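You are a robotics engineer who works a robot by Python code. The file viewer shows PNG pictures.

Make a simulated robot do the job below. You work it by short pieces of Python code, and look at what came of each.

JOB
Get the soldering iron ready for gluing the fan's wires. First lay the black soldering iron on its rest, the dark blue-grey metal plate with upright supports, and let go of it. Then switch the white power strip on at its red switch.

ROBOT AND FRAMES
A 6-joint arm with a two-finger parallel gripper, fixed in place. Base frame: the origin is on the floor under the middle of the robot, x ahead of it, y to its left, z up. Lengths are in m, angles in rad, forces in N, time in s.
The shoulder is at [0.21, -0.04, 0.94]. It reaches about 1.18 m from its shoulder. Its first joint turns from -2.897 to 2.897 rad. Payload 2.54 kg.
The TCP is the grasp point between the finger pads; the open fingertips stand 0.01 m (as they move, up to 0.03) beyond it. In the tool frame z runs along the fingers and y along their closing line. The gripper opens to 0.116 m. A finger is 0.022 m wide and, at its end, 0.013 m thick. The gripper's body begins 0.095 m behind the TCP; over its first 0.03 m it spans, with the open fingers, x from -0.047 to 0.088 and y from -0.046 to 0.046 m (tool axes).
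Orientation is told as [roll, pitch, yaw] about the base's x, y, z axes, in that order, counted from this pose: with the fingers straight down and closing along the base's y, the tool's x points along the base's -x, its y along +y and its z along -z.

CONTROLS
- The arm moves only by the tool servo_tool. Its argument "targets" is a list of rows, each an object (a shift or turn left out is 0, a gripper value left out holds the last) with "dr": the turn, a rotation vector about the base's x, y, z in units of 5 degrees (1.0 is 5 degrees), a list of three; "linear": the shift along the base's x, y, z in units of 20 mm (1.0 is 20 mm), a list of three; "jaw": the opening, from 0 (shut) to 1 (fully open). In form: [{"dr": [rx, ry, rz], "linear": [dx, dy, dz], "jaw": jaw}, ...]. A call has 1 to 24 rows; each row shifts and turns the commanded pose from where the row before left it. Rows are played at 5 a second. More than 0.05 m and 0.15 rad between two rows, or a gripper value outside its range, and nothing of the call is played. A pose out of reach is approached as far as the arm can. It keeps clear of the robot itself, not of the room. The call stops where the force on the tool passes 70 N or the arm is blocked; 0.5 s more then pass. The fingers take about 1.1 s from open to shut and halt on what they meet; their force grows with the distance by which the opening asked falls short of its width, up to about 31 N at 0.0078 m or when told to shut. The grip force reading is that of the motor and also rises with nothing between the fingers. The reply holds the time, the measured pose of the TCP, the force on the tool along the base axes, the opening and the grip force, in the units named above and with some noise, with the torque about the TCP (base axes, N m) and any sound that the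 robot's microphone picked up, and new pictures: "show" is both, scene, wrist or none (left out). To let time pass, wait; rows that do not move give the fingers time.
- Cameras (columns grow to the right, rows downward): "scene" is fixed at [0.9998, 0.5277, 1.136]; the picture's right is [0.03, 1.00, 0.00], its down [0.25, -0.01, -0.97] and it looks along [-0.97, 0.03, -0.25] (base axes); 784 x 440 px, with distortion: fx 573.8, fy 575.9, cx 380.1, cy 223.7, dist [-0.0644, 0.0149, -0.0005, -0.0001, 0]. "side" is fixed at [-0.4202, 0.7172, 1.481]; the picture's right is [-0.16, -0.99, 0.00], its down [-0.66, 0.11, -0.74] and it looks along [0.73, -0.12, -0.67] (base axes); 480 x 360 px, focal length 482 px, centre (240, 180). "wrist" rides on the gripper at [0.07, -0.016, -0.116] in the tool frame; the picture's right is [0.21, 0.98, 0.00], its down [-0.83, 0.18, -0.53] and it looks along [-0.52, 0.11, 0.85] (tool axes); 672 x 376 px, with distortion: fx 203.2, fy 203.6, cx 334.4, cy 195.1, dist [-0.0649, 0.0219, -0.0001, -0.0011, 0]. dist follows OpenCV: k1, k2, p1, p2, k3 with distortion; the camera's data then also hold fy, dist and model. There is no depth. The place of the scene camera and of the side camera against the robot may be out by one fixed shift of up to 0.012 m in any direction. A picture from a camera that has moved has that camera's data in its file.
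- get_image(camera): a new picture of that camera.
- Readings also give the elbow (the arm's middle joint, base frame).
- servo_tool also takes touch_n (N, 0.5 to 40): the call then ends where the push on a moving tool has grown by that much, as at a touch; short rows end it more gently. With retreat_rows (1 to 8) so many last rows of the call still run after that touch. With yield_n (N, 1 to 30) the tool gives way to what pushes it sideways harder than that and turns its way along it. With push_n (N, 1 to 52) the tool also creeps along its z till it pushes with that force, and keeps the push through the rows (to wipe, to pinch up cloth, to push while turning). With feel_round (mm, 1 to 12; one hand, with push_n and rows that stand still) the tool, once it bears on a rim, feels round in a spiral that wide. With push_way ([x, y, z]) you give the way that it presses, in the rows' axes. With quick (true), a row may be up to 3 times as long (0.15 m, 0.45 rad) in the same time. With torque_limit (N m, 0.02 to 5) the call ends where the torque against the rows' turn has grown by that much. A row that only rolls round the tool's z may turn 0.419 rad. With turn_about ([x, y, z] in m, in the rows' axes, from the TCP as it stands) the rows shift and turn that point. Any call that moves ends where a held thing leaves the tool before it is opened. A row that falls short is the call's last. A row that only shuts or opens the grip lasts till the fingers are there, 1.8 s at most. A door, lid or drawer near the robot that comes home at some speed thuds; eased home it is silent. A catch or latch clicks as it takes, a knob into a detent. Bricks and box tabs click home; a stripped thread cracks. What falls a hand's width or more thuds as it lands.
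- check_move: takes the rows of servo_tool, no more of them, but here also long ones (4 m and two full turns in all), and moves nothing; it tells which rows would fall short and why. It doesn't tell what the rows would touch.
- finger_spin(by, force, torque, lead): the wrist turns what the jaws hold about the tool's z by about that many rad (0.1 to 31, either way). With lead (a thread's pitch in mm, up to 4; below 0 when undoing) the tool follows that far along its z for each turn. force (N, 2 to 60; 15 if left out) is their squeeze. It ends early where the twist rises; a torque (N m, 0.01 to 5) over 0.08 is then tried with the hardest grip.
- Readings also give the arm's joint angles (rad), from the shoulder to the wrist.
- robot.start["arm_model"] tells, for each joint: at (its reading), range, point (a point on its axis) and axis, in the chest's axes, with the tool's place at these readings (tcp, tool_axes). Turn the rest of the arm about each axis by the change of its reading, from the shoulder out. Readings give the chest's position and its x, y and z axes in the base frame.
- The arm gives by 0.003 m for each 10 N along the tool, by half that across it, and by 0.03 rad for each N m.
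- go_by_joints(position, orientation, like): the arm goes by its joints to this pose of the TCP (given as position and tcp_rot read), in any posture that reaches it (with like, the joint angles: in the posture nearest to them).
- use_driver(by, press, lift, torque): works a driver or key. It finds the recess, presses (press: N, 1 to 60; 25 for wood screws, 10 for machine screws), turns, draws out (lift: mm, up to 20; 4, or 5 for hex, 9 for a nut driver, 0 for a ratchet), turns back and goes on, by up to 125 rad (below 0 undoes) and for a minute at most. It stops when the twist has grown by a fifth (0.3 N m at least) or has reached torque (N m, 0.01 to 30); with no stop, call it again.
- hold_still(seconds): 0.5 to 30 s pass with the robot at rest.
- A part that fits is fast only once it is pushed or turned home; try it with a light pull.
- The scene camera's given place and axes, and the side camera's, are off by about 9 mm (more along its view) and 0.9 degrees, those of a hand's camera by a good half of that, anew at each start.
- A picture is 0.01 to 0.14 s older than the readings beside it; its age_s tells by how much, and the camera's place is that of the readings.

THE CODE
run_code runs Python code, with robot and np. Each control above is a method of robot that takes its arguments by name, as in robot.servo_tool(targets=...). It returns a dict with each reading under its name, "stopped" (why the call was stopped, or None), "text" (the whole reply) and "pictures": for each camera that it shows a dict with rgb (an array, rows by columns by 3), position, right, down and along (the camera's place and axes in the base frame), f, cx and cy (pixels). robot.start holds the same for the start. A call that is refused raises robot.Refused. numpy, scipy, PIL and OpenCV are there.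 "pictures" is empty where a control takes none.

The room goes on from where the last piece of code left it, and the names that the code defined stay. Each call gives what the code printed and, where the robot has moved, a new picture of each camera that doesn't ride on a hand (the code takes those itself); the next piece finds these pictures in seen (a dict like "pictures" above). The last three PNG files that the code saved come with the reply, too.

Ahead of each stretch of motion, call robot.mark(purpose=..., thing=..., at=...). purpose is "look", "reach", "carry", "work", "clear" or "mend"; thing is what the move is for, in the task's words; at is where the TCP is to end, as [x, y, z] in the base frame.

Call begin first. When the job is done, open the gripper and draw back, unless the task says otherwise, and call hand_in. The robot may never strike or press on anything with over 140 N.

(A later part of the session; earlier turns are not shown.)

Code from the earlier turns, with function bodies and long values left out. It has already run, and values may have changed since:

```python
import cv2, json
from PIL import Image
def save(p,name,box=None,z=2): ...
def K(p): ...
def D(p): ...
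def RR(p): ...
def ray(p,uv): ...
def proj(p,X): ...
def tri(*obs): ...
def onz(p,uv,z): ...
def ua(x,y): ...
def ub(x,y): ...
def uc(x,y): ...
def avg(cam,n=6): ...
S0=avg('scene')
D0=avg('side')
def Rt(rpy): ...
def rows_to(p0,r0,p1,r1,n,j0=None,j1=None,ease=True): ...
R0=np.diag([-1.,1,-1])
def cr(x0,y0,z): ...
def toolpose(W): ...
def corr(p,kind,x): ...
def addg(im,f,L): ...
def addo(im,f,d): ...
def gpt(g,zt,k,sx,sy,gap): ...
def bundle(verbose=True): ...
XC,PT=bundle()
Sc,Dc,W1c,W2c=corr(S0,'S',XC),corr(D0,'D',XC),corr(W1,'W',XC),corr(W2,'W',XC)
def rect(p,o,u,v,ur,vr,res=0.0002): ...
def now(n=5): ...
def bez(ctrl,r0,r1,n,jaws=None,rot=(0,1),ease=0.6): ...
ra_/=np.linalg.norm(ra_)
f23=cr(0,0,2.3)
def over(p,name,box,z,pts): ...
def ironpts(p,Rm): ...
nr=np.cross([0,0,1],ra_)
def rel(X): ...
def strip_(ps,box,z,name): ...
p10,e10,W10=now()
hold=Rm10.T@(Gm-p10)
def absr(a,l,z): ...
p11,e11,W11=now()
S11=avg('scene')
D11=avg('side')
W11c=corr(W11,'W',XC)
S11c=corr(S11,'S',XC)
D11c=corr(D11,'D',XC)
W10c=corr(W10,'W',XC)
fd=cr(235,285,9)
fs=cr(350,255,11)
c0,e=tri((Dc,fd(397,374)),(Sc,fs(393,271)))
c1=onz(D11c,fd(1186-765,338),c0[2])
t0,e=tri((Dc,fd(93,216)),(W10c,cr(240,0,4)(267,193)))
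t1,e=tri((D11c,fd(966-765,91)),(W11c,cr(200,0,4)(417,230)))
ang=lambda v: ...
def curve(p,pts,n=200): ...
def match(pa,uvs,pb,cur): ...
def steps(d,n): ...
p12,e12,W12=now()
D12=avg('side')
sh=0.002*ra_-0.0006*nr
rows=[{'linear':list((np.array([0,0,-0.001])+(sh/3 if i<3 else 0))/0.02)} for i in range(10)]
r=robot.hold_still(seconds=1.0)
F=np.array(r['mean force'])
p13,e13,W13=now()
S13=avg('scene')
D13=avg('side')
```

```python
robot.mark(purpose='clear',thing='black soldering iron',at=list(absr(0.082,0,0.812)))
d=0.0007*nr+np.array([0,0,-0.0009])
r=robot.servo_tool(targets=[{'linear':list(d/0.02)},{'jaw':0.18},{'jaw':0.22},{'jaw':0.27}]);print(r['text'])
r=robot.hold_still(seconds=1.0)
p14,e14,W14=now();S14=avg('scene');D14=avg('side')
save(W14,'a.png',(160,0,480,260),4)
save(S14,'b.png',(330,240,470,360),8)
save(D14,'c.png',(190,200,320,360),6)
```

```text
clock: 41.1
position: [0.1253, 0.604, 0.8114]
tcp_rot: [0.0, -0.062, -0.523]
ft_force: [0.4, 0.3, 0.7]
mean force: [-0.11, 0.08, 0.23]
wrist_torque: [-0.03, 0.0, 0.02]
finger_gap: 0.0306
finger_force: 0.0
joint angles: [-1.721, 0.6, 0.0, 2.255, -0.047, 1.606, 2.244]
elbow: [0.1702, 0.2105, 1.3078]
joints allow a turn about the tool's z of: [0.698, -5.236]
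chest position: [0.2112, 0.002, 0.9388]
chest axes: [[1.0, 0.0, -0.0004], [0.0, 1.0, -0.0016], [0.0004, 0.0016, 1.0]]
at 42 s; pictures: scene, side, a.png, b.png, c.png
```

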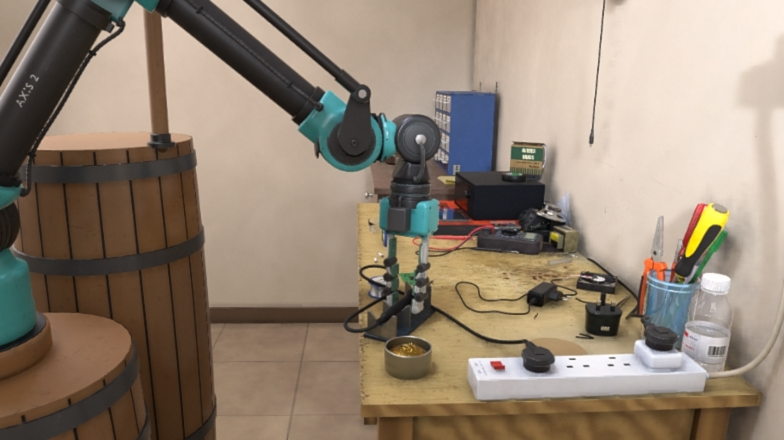

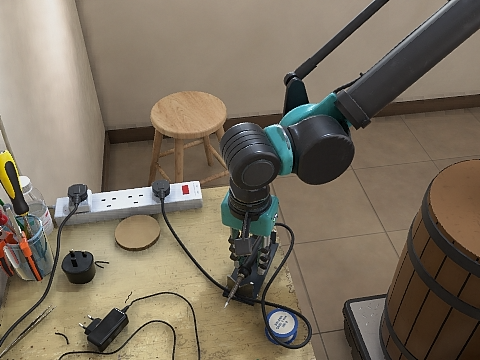

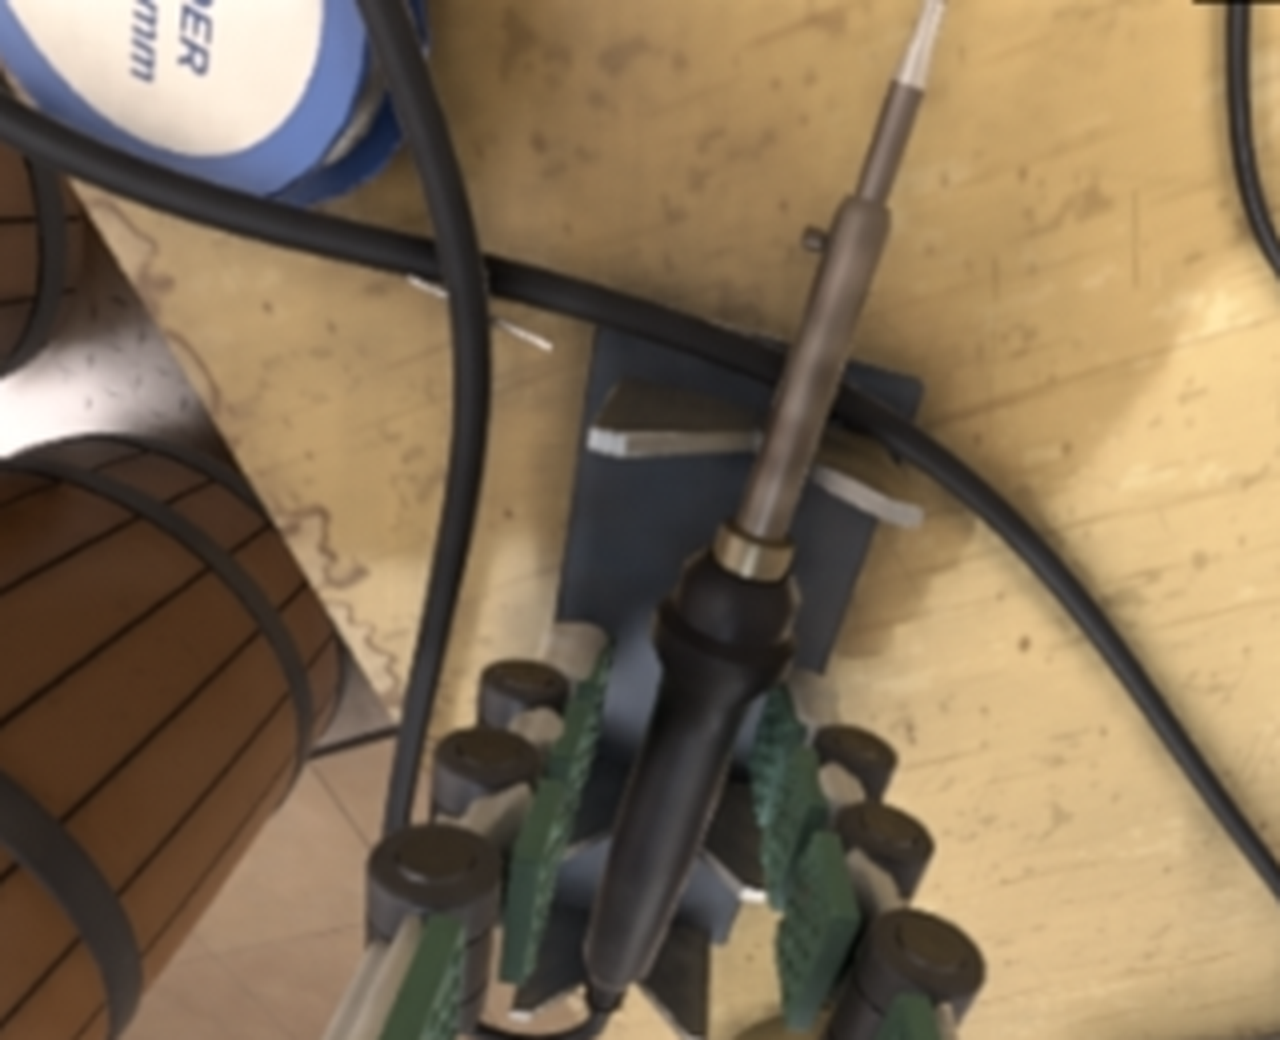

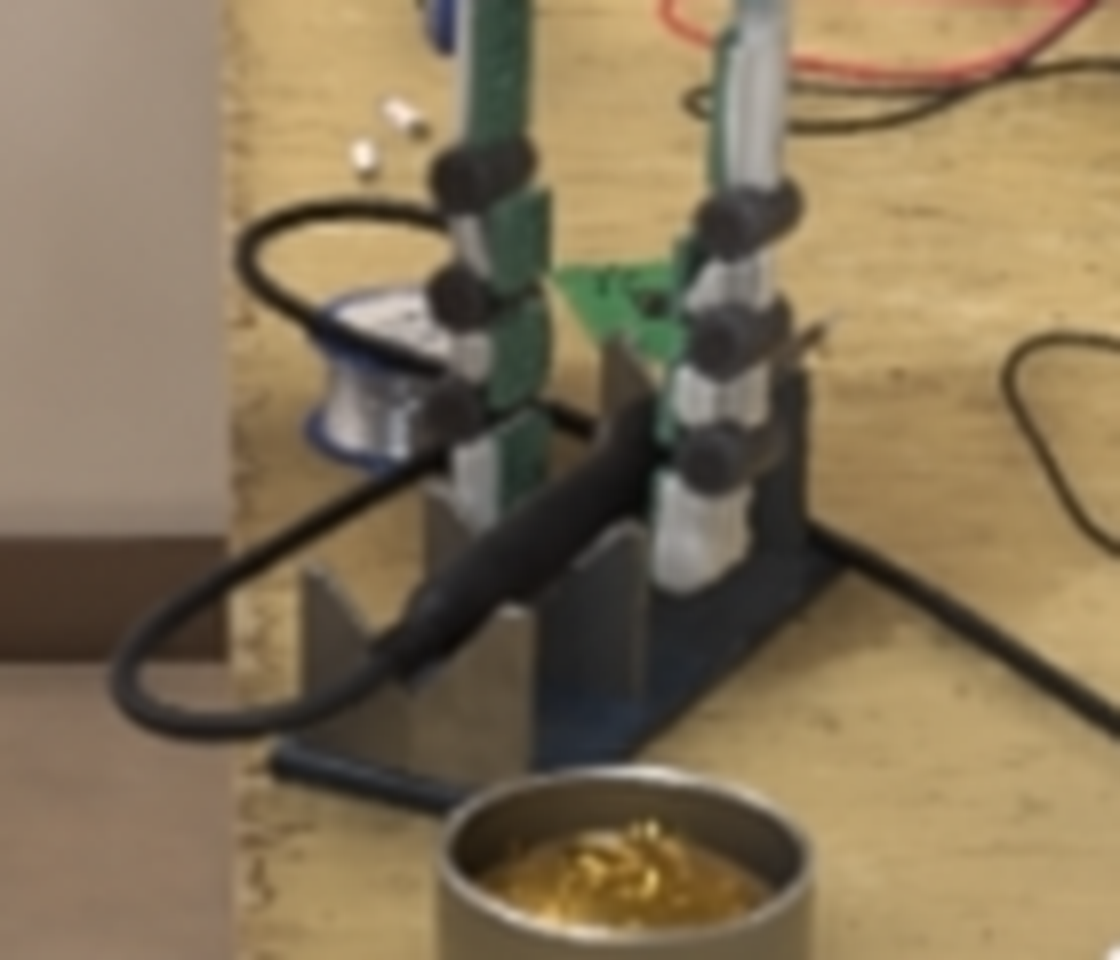

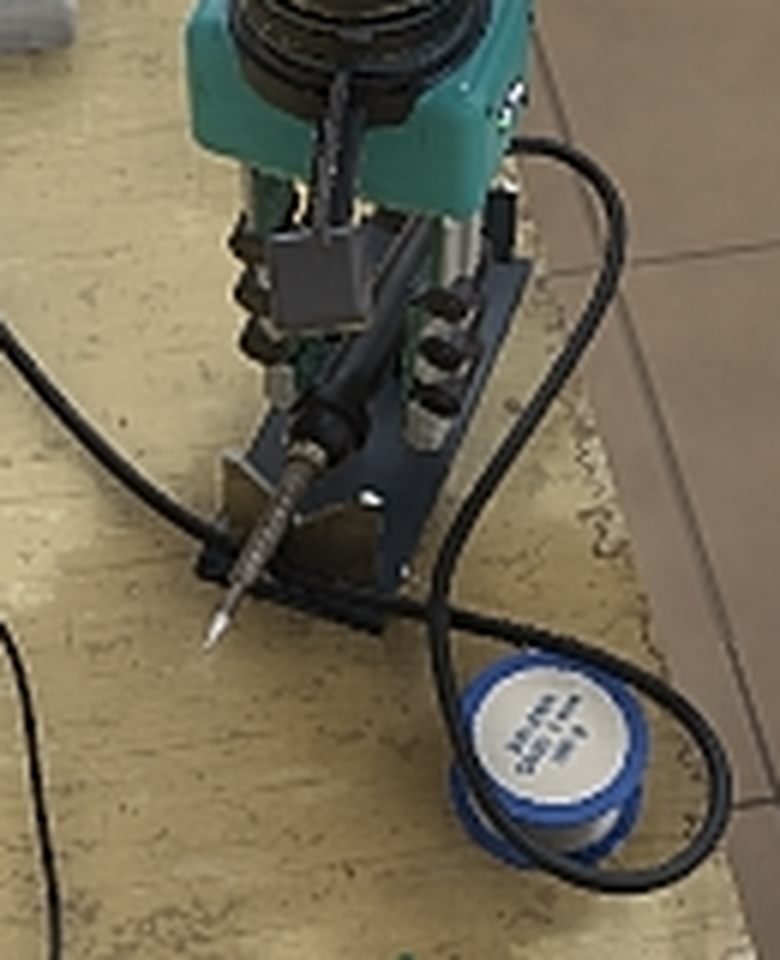

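```python
P15=np.array([0.356,0.7035,0.842]);R15=[0,0,0]
Pu=p14+np.array([0,0,0.036])-0.0015*nr-0.002*ra_
robot.mark(purpose='clear',thing='black soldering iron',at=list(Pu))
up=[{'linear':list((Pu-p14)*f/0.02)} for f in(0.2,0.35,0.45)]
rows,P=bez([Pu,Pu+[0.01,0.006,0.04],P15+[-0.02,-0.01,0.06],P15],e14,R15,11,jaws=[.27,.2,.12,.05,0,0,0,0,0,0,0],rot=(0.05,0.8));print(P)
print(robot.check_move(targets=up+rows)['text'])
r=robot.servo_tool(targets=up)
if r['stopped'] is None:
    robot.mark(purpose='reach',thing='red switch of the white power strip',at=[0.356,0.7035,0.825])
    r=robot.servo_tool(targets=rows)
print(r['text'])
p15,e15,W15=now();S15=avg('scene');D15=avg('side');print(p15,e15)
save(W15,'a.png',None,2.3)
save(S15,'b.png',(330,240,570,410),6)
save(D15,'c.png',(190,200,320,360),6)
```

```text
[[0.125  0.6052 0.8472]
 [0.1326 0.6088 0.8577]
 [0.1491 0.616  0.867 ]
 [0.1717 0.6255 0.8741]
 [0.1982 0.6367 0.8791]
 [0.2271 0.6488 0.8817]
 [0.2568 0.6612 0.8819]
 [0.2857 0.6733 0.8795]
 [0.3121 0.6844 0.874 ]
 [0.3341 0.6938 0.8652]
 [0.3493 0.7004 0.8535]
 [0.356  0.7035 0.842 ]]
every row is in reach
clock: 46.0
position: [0.3586, 0.7054, 0.8405]
tcp_rot: [-0.004, -0.002, -0.004]
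ft_force: [-0.4, -0.8, 0.4]
wrist_torque: [0.01, 0.03, 0.02]
finger_gap: 0.0
finger_force: 24.6
joint angles: [-1.375, 0.752, 0.0, 2.033, -0.002, 1.573, 1.381]
elbow: [0.2663, 0.257, 1.2644]
joints allow a turn about the tool's z of: [1.571, -4.363]
chest position: [0.2114, 0.0023, 0.9388]
chest axes: [[1.0, -0.0001, -0.0006], [0.0001, 1.0, -0.002], [0.0006, 0.002, 1.0]]
[0.3575 0.7031 0.8416] [-0.0038 -0.0028 -0.0047]
at 46 s; pictures: scene, side, a.png, b.png, c.png
```

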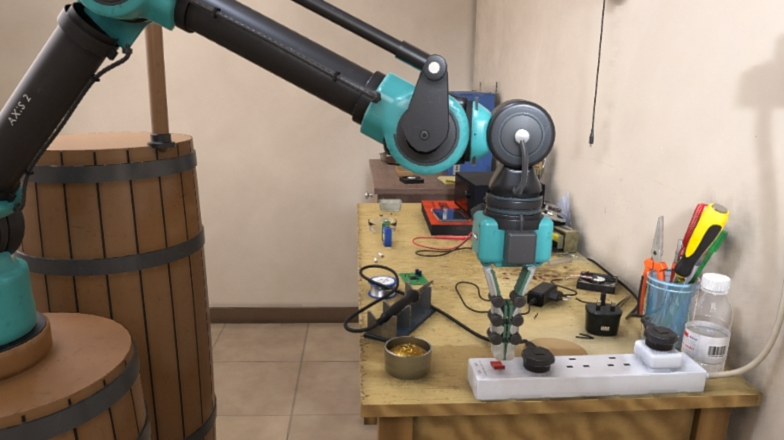

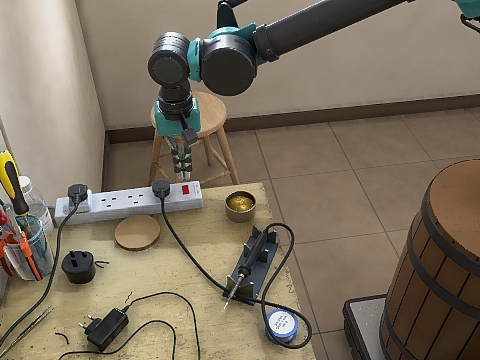

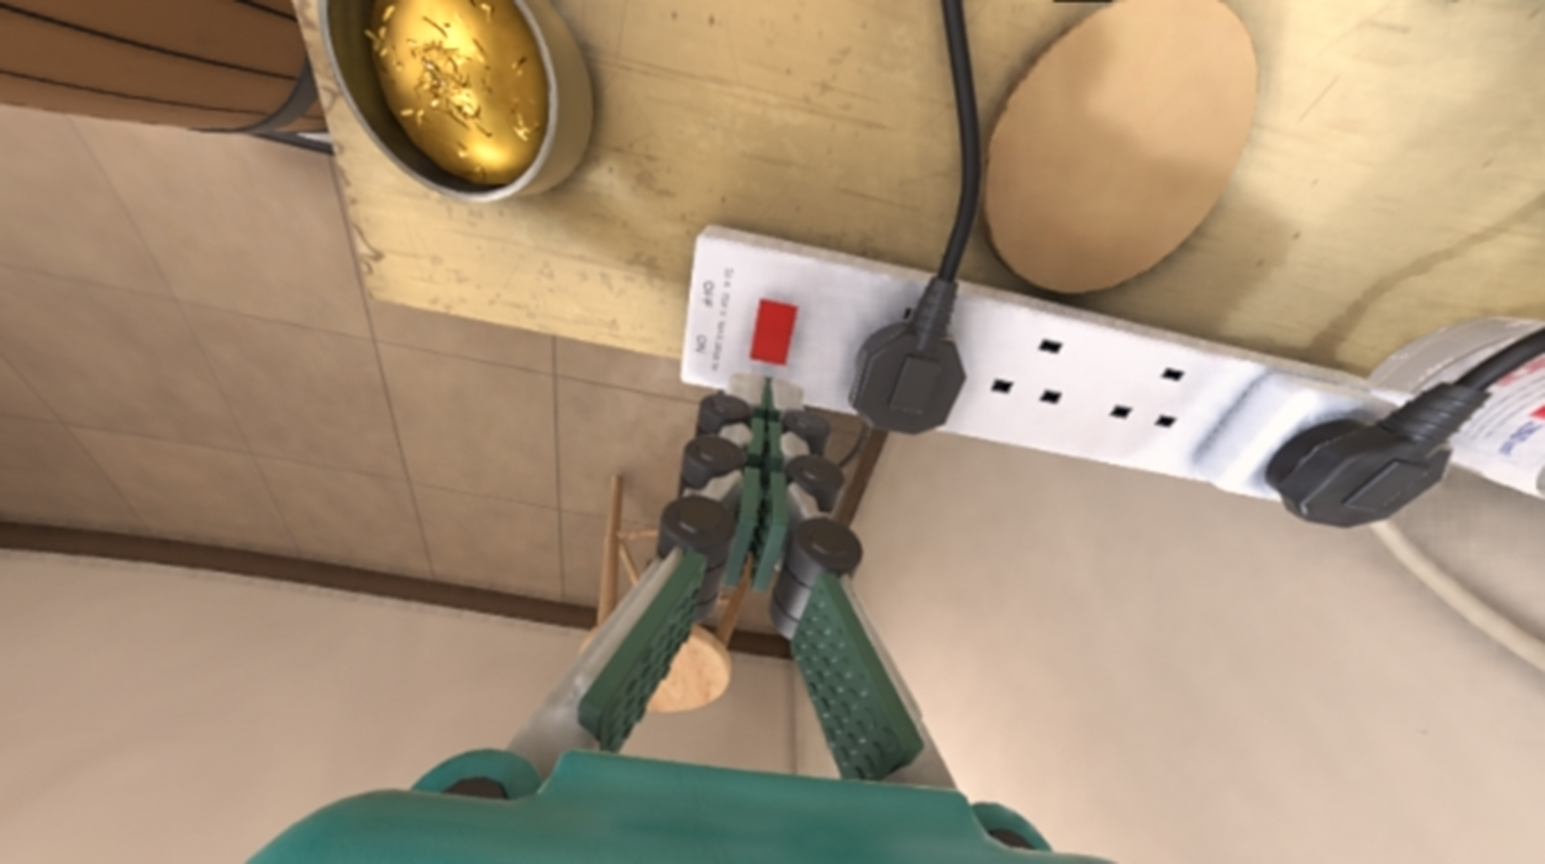

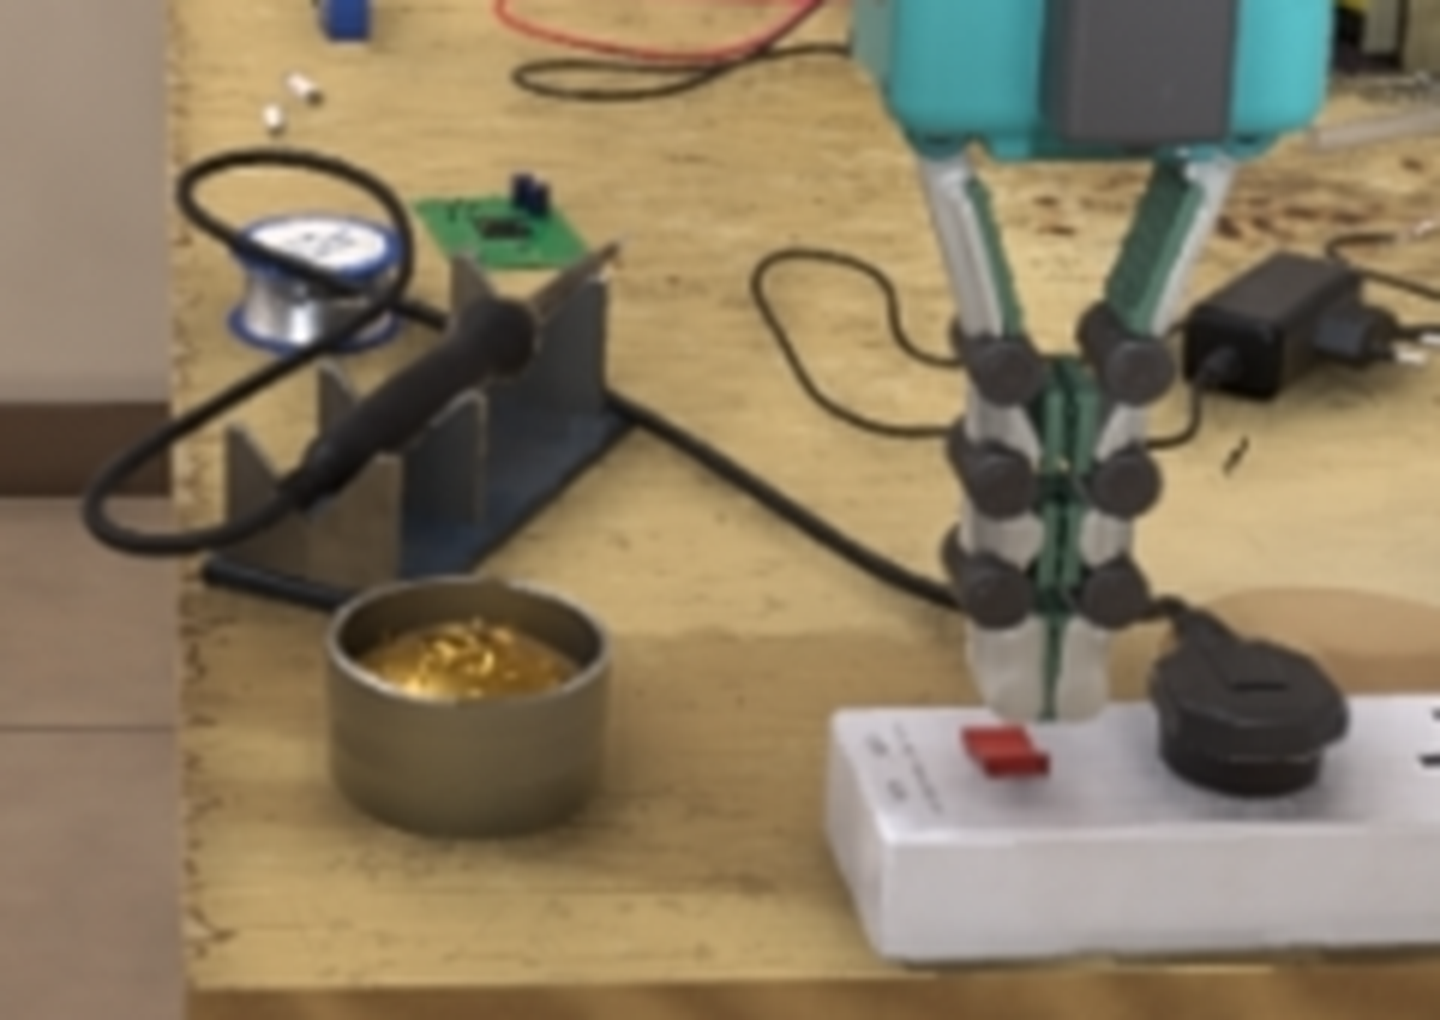

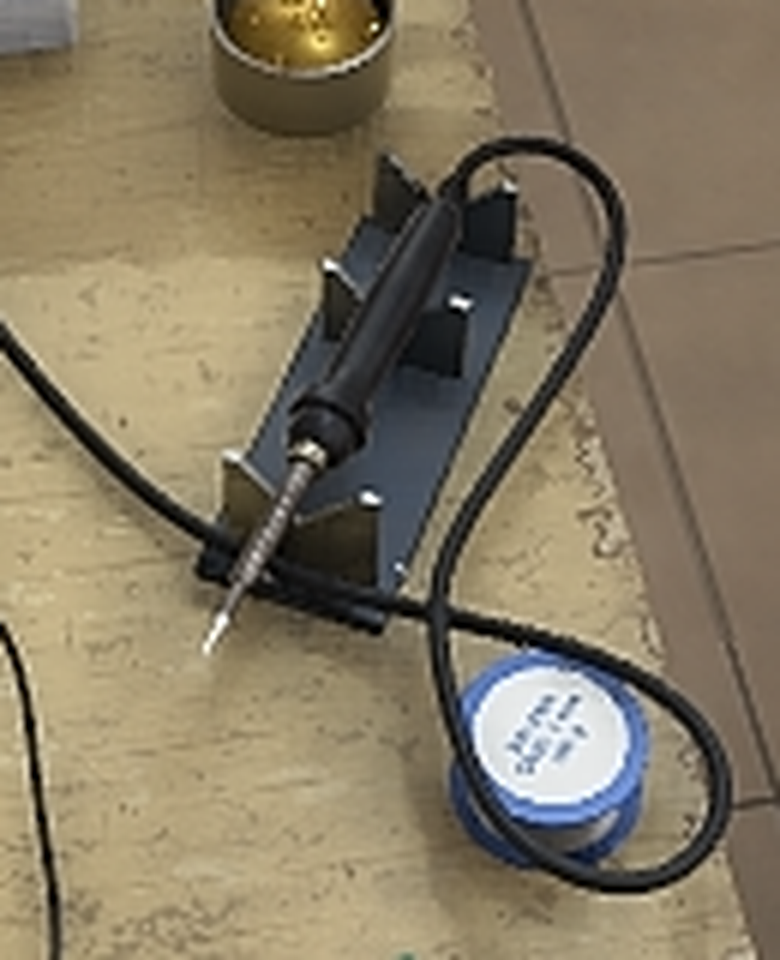

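```python
W15c=corr(W15,'W',XC);S15c=corr(S15,'S',XC)
fs=cr(480,352,26)
for w_,s_ in (((750,359),(375,368)),((784,366),(650,352)),((762,299),(265,240)),((797,305),(540,236))):
    print(tri((W15c,f23(*w_)),(Sc,fs(*s_))))
Rm=Rt(e15).as_matrix()@R0
o,d=ray(S15c,cr(330,240,6)(1047,719));X=o+d*(p15[0]+0.0108-o[0])/d[0];print('tip +x edge',X,Rm.T@(X-p15))
print('tip -x edge',onz(W15c,f23(768,377),X[2]))
save(W15,'a.png',(285,105,385,205),9)
```

```text
(array([0.3497, 0.6972, 0.793 ]), [np.float64(0.0004085403965253906), np.float64(0.00040854039652508175)])
(array([0.3496, 0.7104, 0.7934]), [np.float64(0.0007763225572120502), np.float64(0.0007763225572118114)])
(array([0.3284, 0.6971, 0.7887]), [np.float64(0.00032866576228243505), np.float64(0.00032866576228224943)])
(array([0.328 , 0.7104, 0.7884]), [np.float64(0.0010418508852881826), np.float64(0.0010418508852879475)])
tip +x edge [0.3683 0.7045 0.8112] [-0.0107  0.0015  0.0305]
tip -x edge [0.3473 0.7033 0.8112]
at 46 s; pictures: a.png
```

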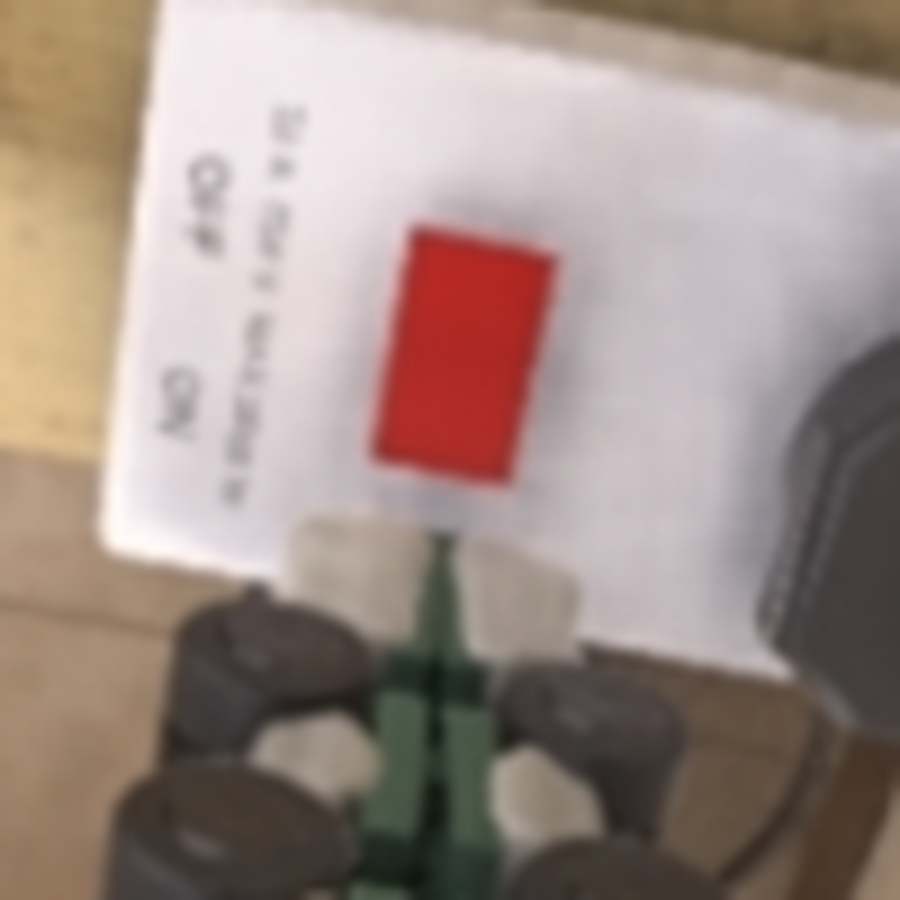

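```python
robot.mark(purpose='work',thing='red switch of the white power strip',at=[0.3545,0.7035,0.819])
sh=np.array([-0.003,0,0])
dz=[.005,.005,.004,.003,.0015,.0015,.0015,.001,.001,.001,.001]
rows=[{'linear':list((np.array([0,0,-d])+(sh/3 if i<3 else 0))/0.02)} for i,d in enumerate(dz)]
r=robot.servo_tool(targets=rows,touch_n=9.0);print(r['text'])
p16,e16,W16=now();S16=avg('scene');print(p16,e16)
save(W16,'a.png',(285,105,385,205),9)
strip_([S15,S16],(470,335,540,390),11,'b.png')
```

```text
clock: 48.9
position: [0.3558, 0.7029, 0.8196]
tcp_rot: [-0.002, -0.001, -0.007]
ft_force: [1.7, 0.1, 1.7]
wrist_torque: [0.01, -0.02, -0.01]
finger_gap: 0.0
finger_force: 25.4
joint angles: [-1.377, 0.771, 0.0, 2.077, -0.002, 1.571, 1.384]
elbow: [0.2709, 0.2653, 1.2591]
joints allow a turn about the tool's z of: [1.571, -4.363]
chest position: [0.2114, 0.0023, 0.9388]
chest axes: [[1.0, 0.0, -0.0006], [0.0, 1.0, -0.0019], [0.0006, 0.0019, 1.0]]
heard: click
stopped in row 11: the force on the tool changed by as much as was asked; the commanded pose now lies on the row's line, as far along as the tool got
[0.3555 0.7022 0.8195] [-0.0022 -0.0025 -0.0057]
at 49 s; pictures: scene, side, a.png, b.png
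```

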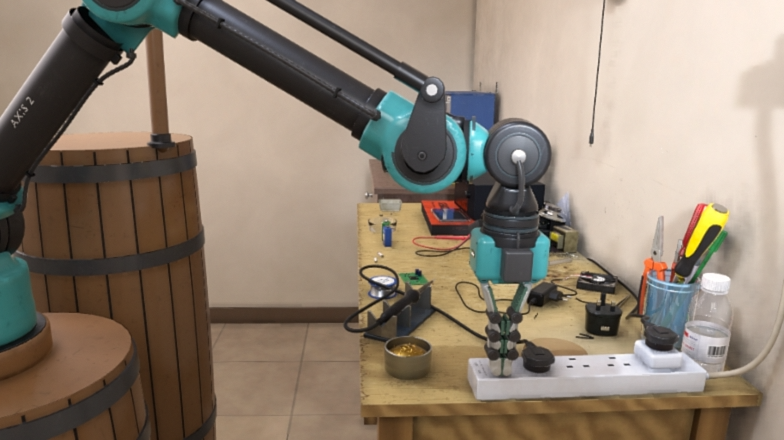

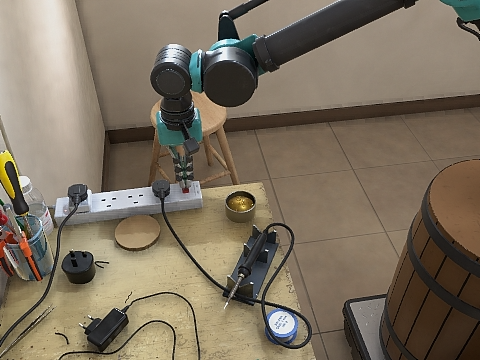

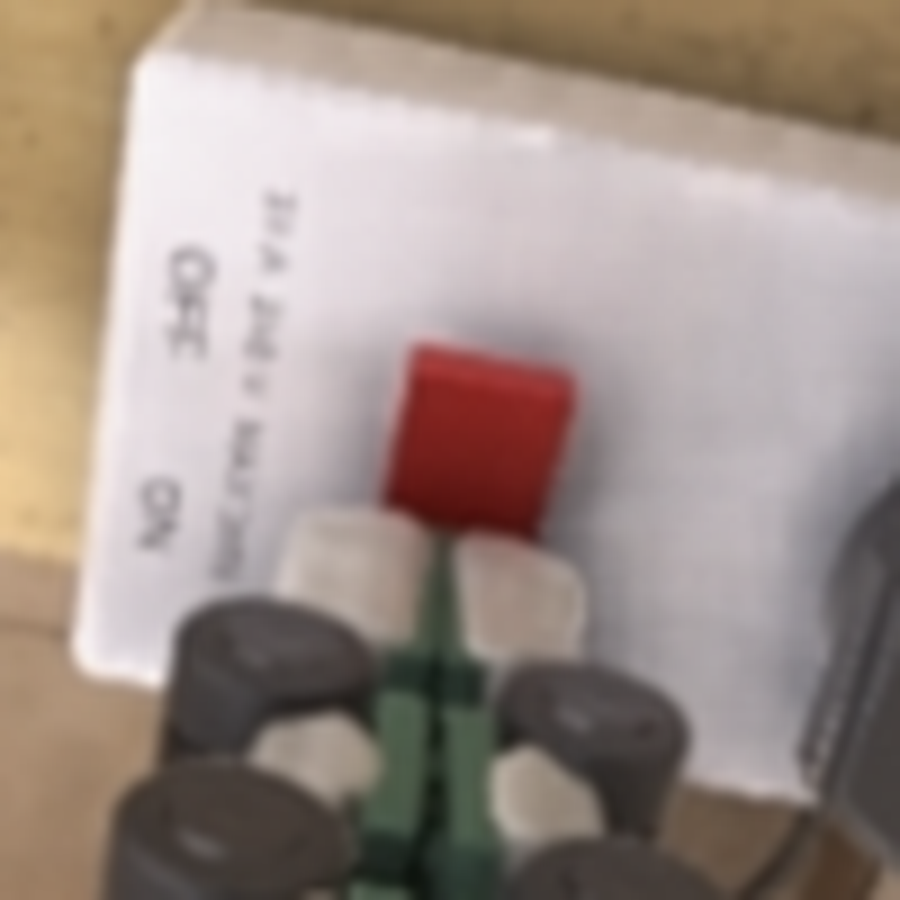

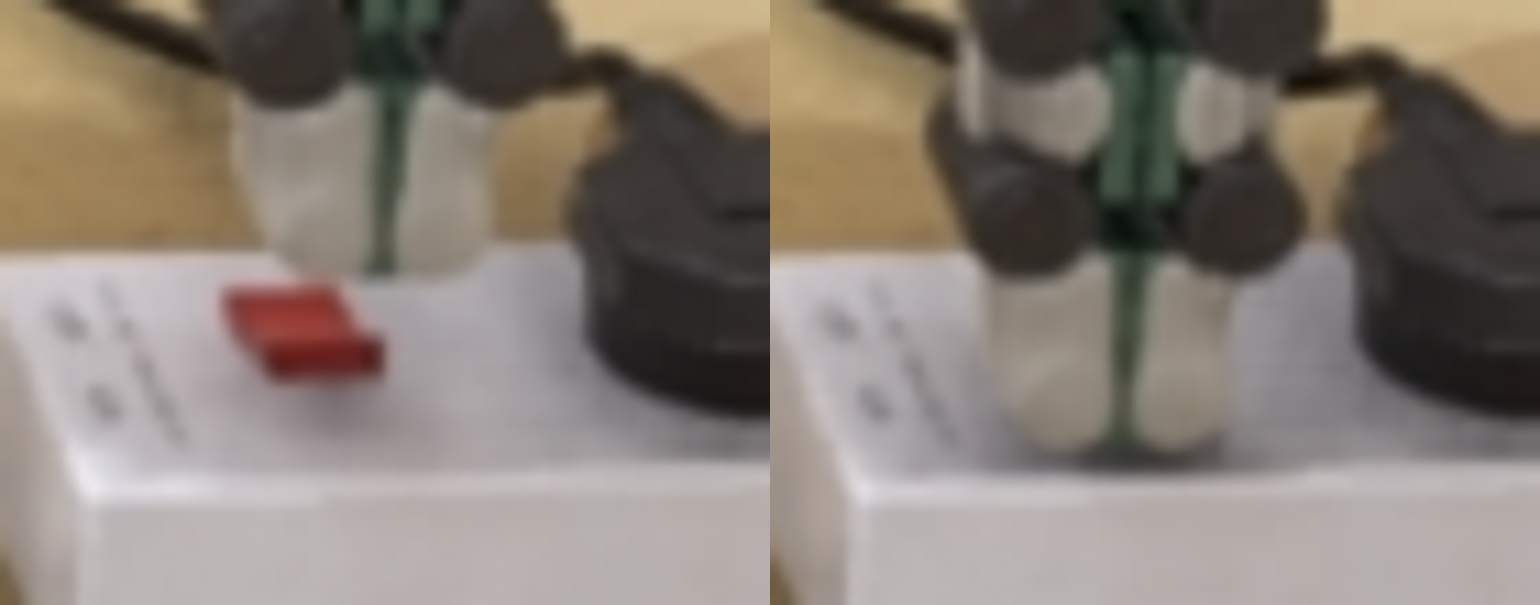

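```python
P17=np.array([0.35,0.67,0.98])
robot.mark(purpose='clear',thing='red switch of the white power strip',at=list(P17))
rows,P=bez([p16,p16+[0,0,0.09],P17],e16,e16,8,jaws=[0,0,0,.2,.4,.6,.8,1]);
r=robot.servo_tool(targets=rows);print(r['text'])
r=robot.hold_still(seconds=1.0)
p17,e17,W17=now();S17=avg('scene');D17=avg('side')
strip_([S0,S17],(470,340,540,390),11,'a.png')
strip_([D0,D15,D17],(205,215,320,360),4.7,'b.png')
strip_([S15,S17],(335,255,445,350),7,'c.png')
S17c=corr(S17,'S',XC);D17c=corr(D17,'D',XC)
T,e=tri((S15c,cr(330,240,6)(628,238)),(corr(D15,'D',XC),cr(190,200,6)(205,655)));print('tip',rel(T),e)
```

```text
clock: 50.9
position: [0.3514, 0.6704, 0.9819]
tcp_rot: [-0.002, 0.002, -0.003]
ft_force: [0.1, 0.1, -0.8]
wrist_torque: [0.02, -0.01, -0.01]
finger_gap: 0.1161
finger_force: 0.0
joint angles: [-1.375, 0.564, 0.0, 1.794, 0.002, 1.571, 1.375]
elbow: [0.258, 0.1914, 1.3171]
joints allow a turn about the tool's z of: [1.571, -4.363]
chest position: [0.2114, 0.0021, 0.9388]
chest axes: [[1.0, 0.0, -0.0006], [0.0, 1.0, -0.0017], [0.0006, 0.0017, 1.0]]
tip [ 0.1924 -0.0073  0.7947] [np.float64(0.00013141249255189586), np.float64(0.00013141249255182983)]
at 52 s; pictures: scene, side, a.png, b.png, c.png
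```

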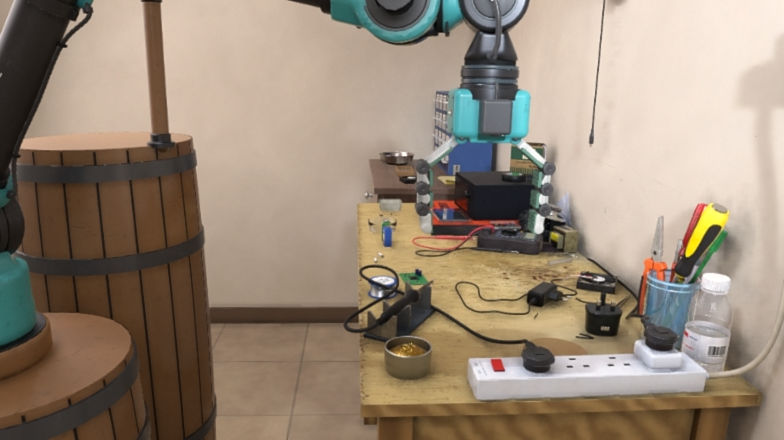

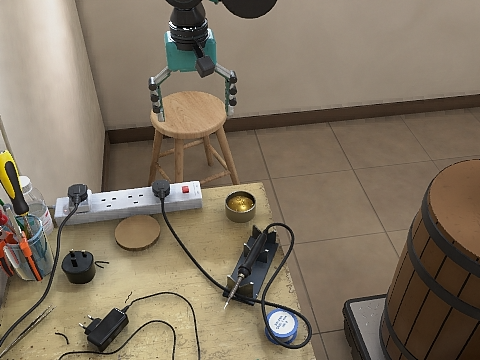

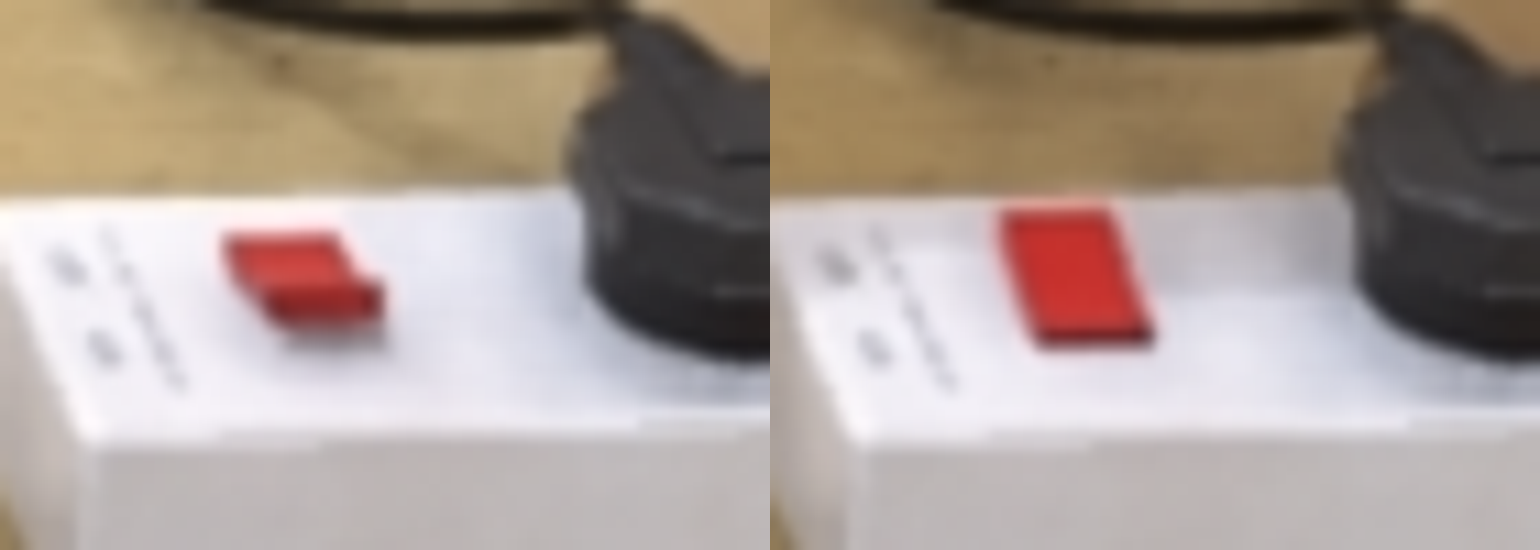

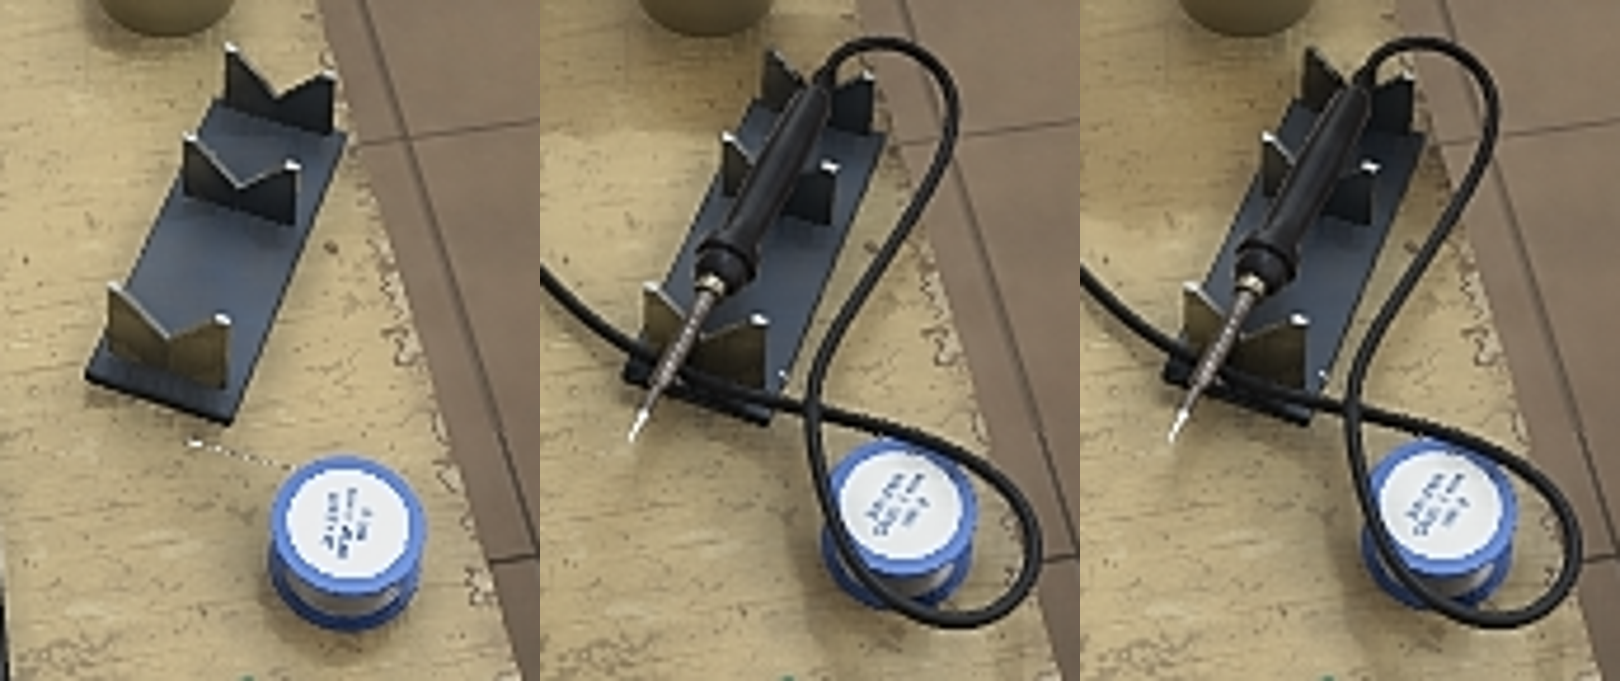

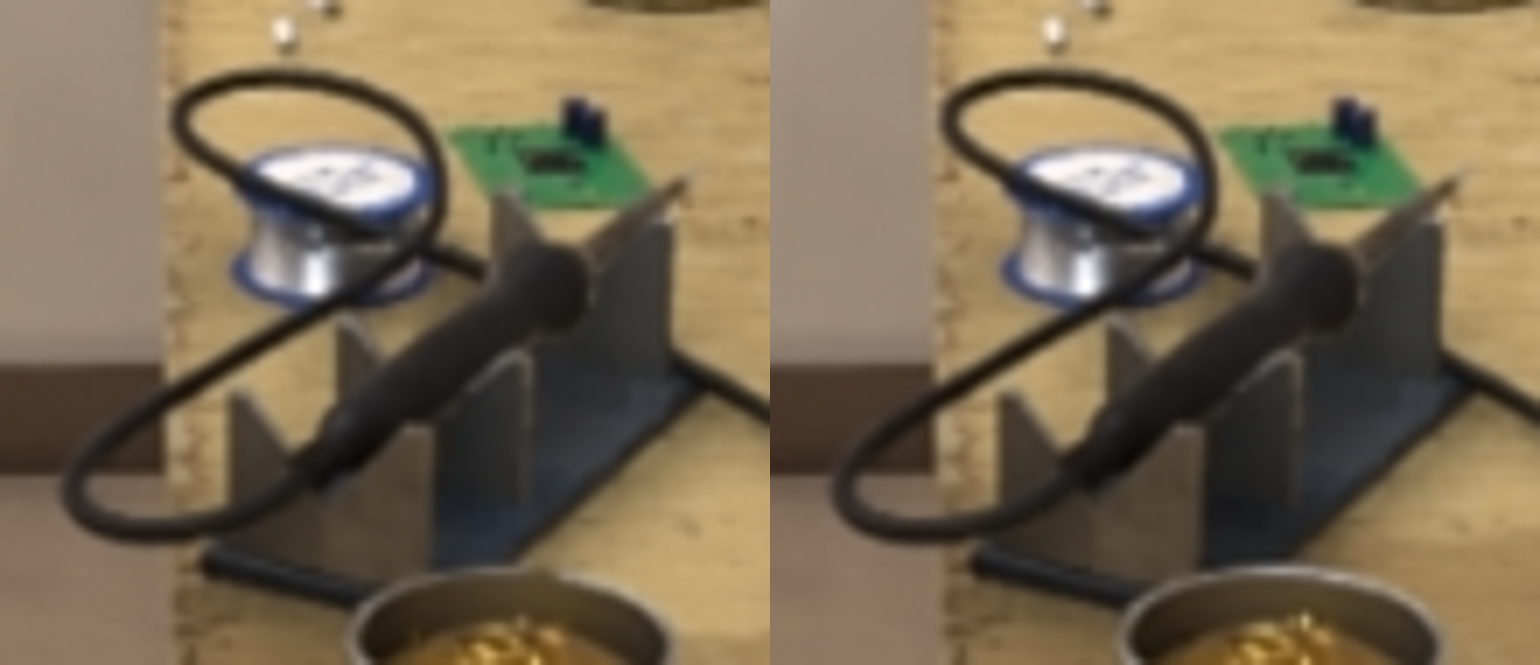

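```python
def top(p,c,a=0,res=0.0002,h=0.015):
    g=np.arange(-h,h,res);A,Bb=np.meshgrid(g,g);ca,sa=np.cos(a),np.sin(a)
    X=c+np.stack([ca*A-sa*Bb,sa*A+ca*Bb,0*A],-1)
    uv=proj(p,X.reshape(-1,3)).reshape(A.shape+(2,)).astype('float32')
    im=cv2.remap(p['rgb'][...,0].astype('float32'),uv[...,0],uv[...,1],cv2.INTER_CUBIC)
    return cv2.GaussianBlur(im,(0,0),4)[A*A+Bb*Bb<h*h]
ref=top(Dc,c0)
sc=[(np.corrcoef(ref,top(D17c,c1+[dx,dy,0],np.radians(a)))[0,1],a) for a in range(-40,-5,2) for dx in(-.0005,0,.0005) for dy in(-.0005,0,.0005)]
print(sorted(sc)[-4:])
Image.fromarray(np.vstack([S0['rgb'][190:420,330:780],S17['rgb'][190:420,330:780]])).resize((1125,1150),Image.LANCZOS).save('a.png')
strip_([D0,D17],(0,160,220,360),3.6,'b.png')
```

```text
[(np.float64(0.8484663847401285), -24), (np.float64(0.8524629402060359), -26), (np.float64(0.8603688873398325), -22), (np.float64(0.8700284870490747), -24)]
at 52 s; pictures: a.png, b.png
```

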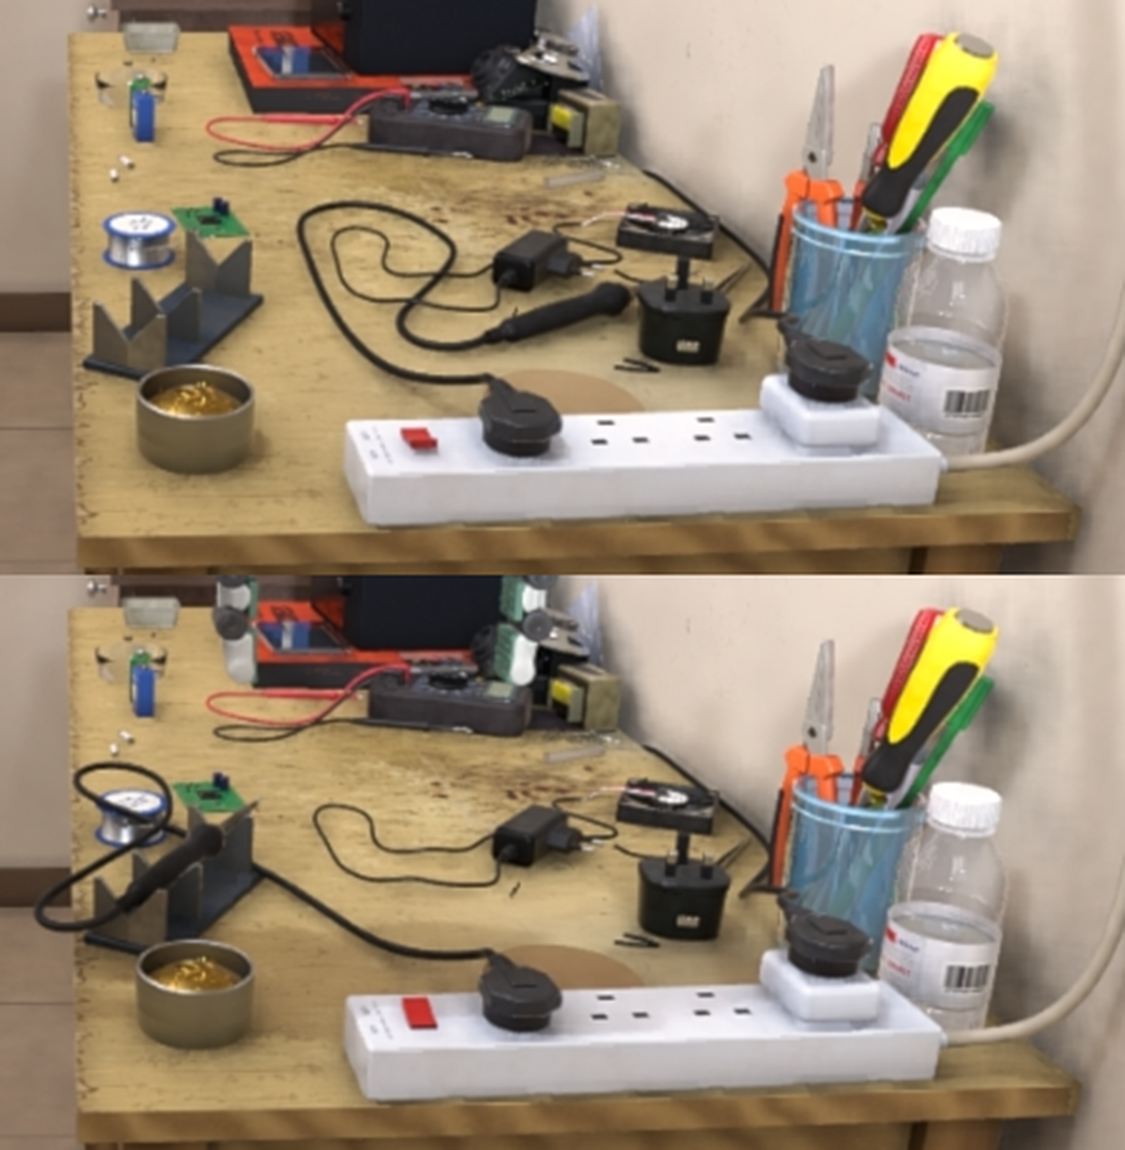

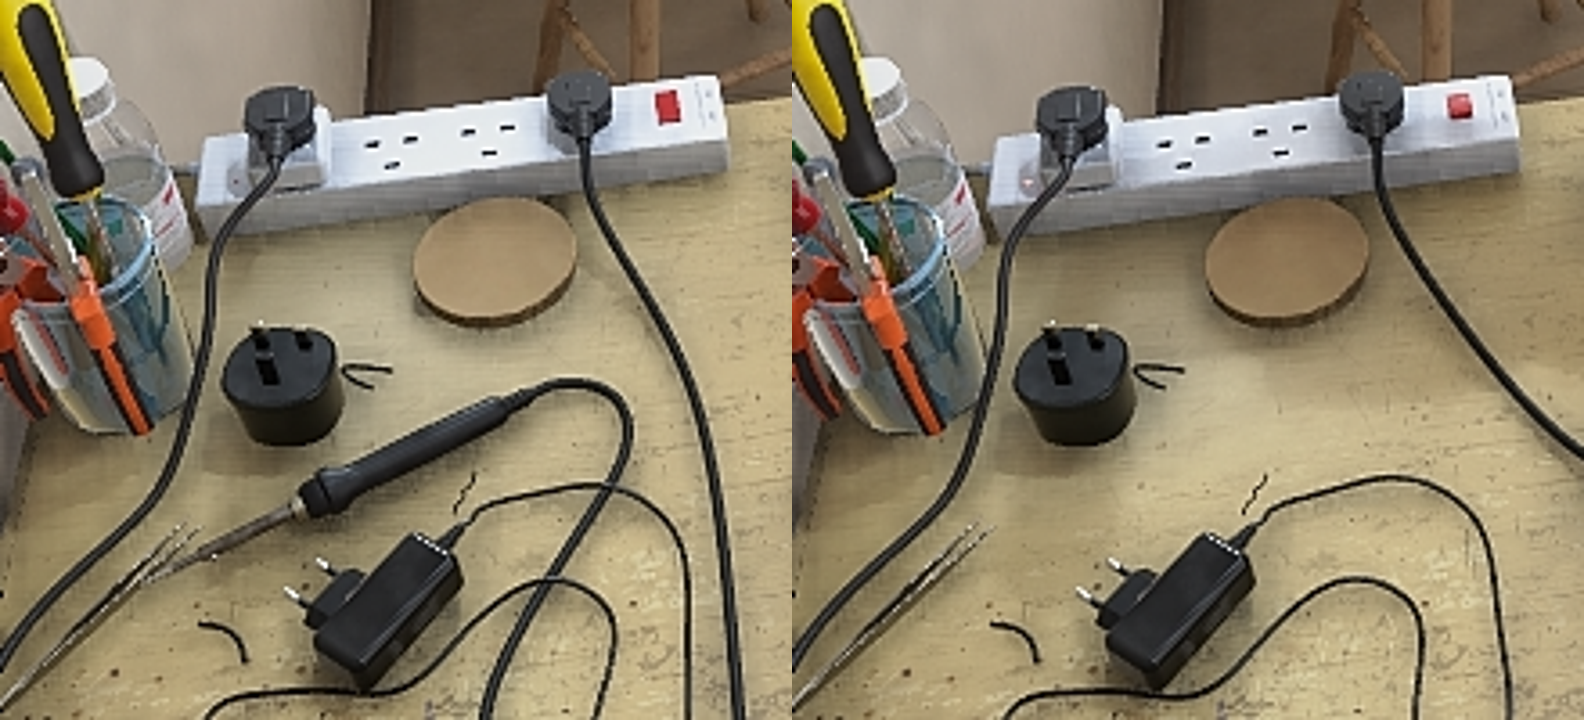

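Request:
hand_in()

```text
Handed in.
```

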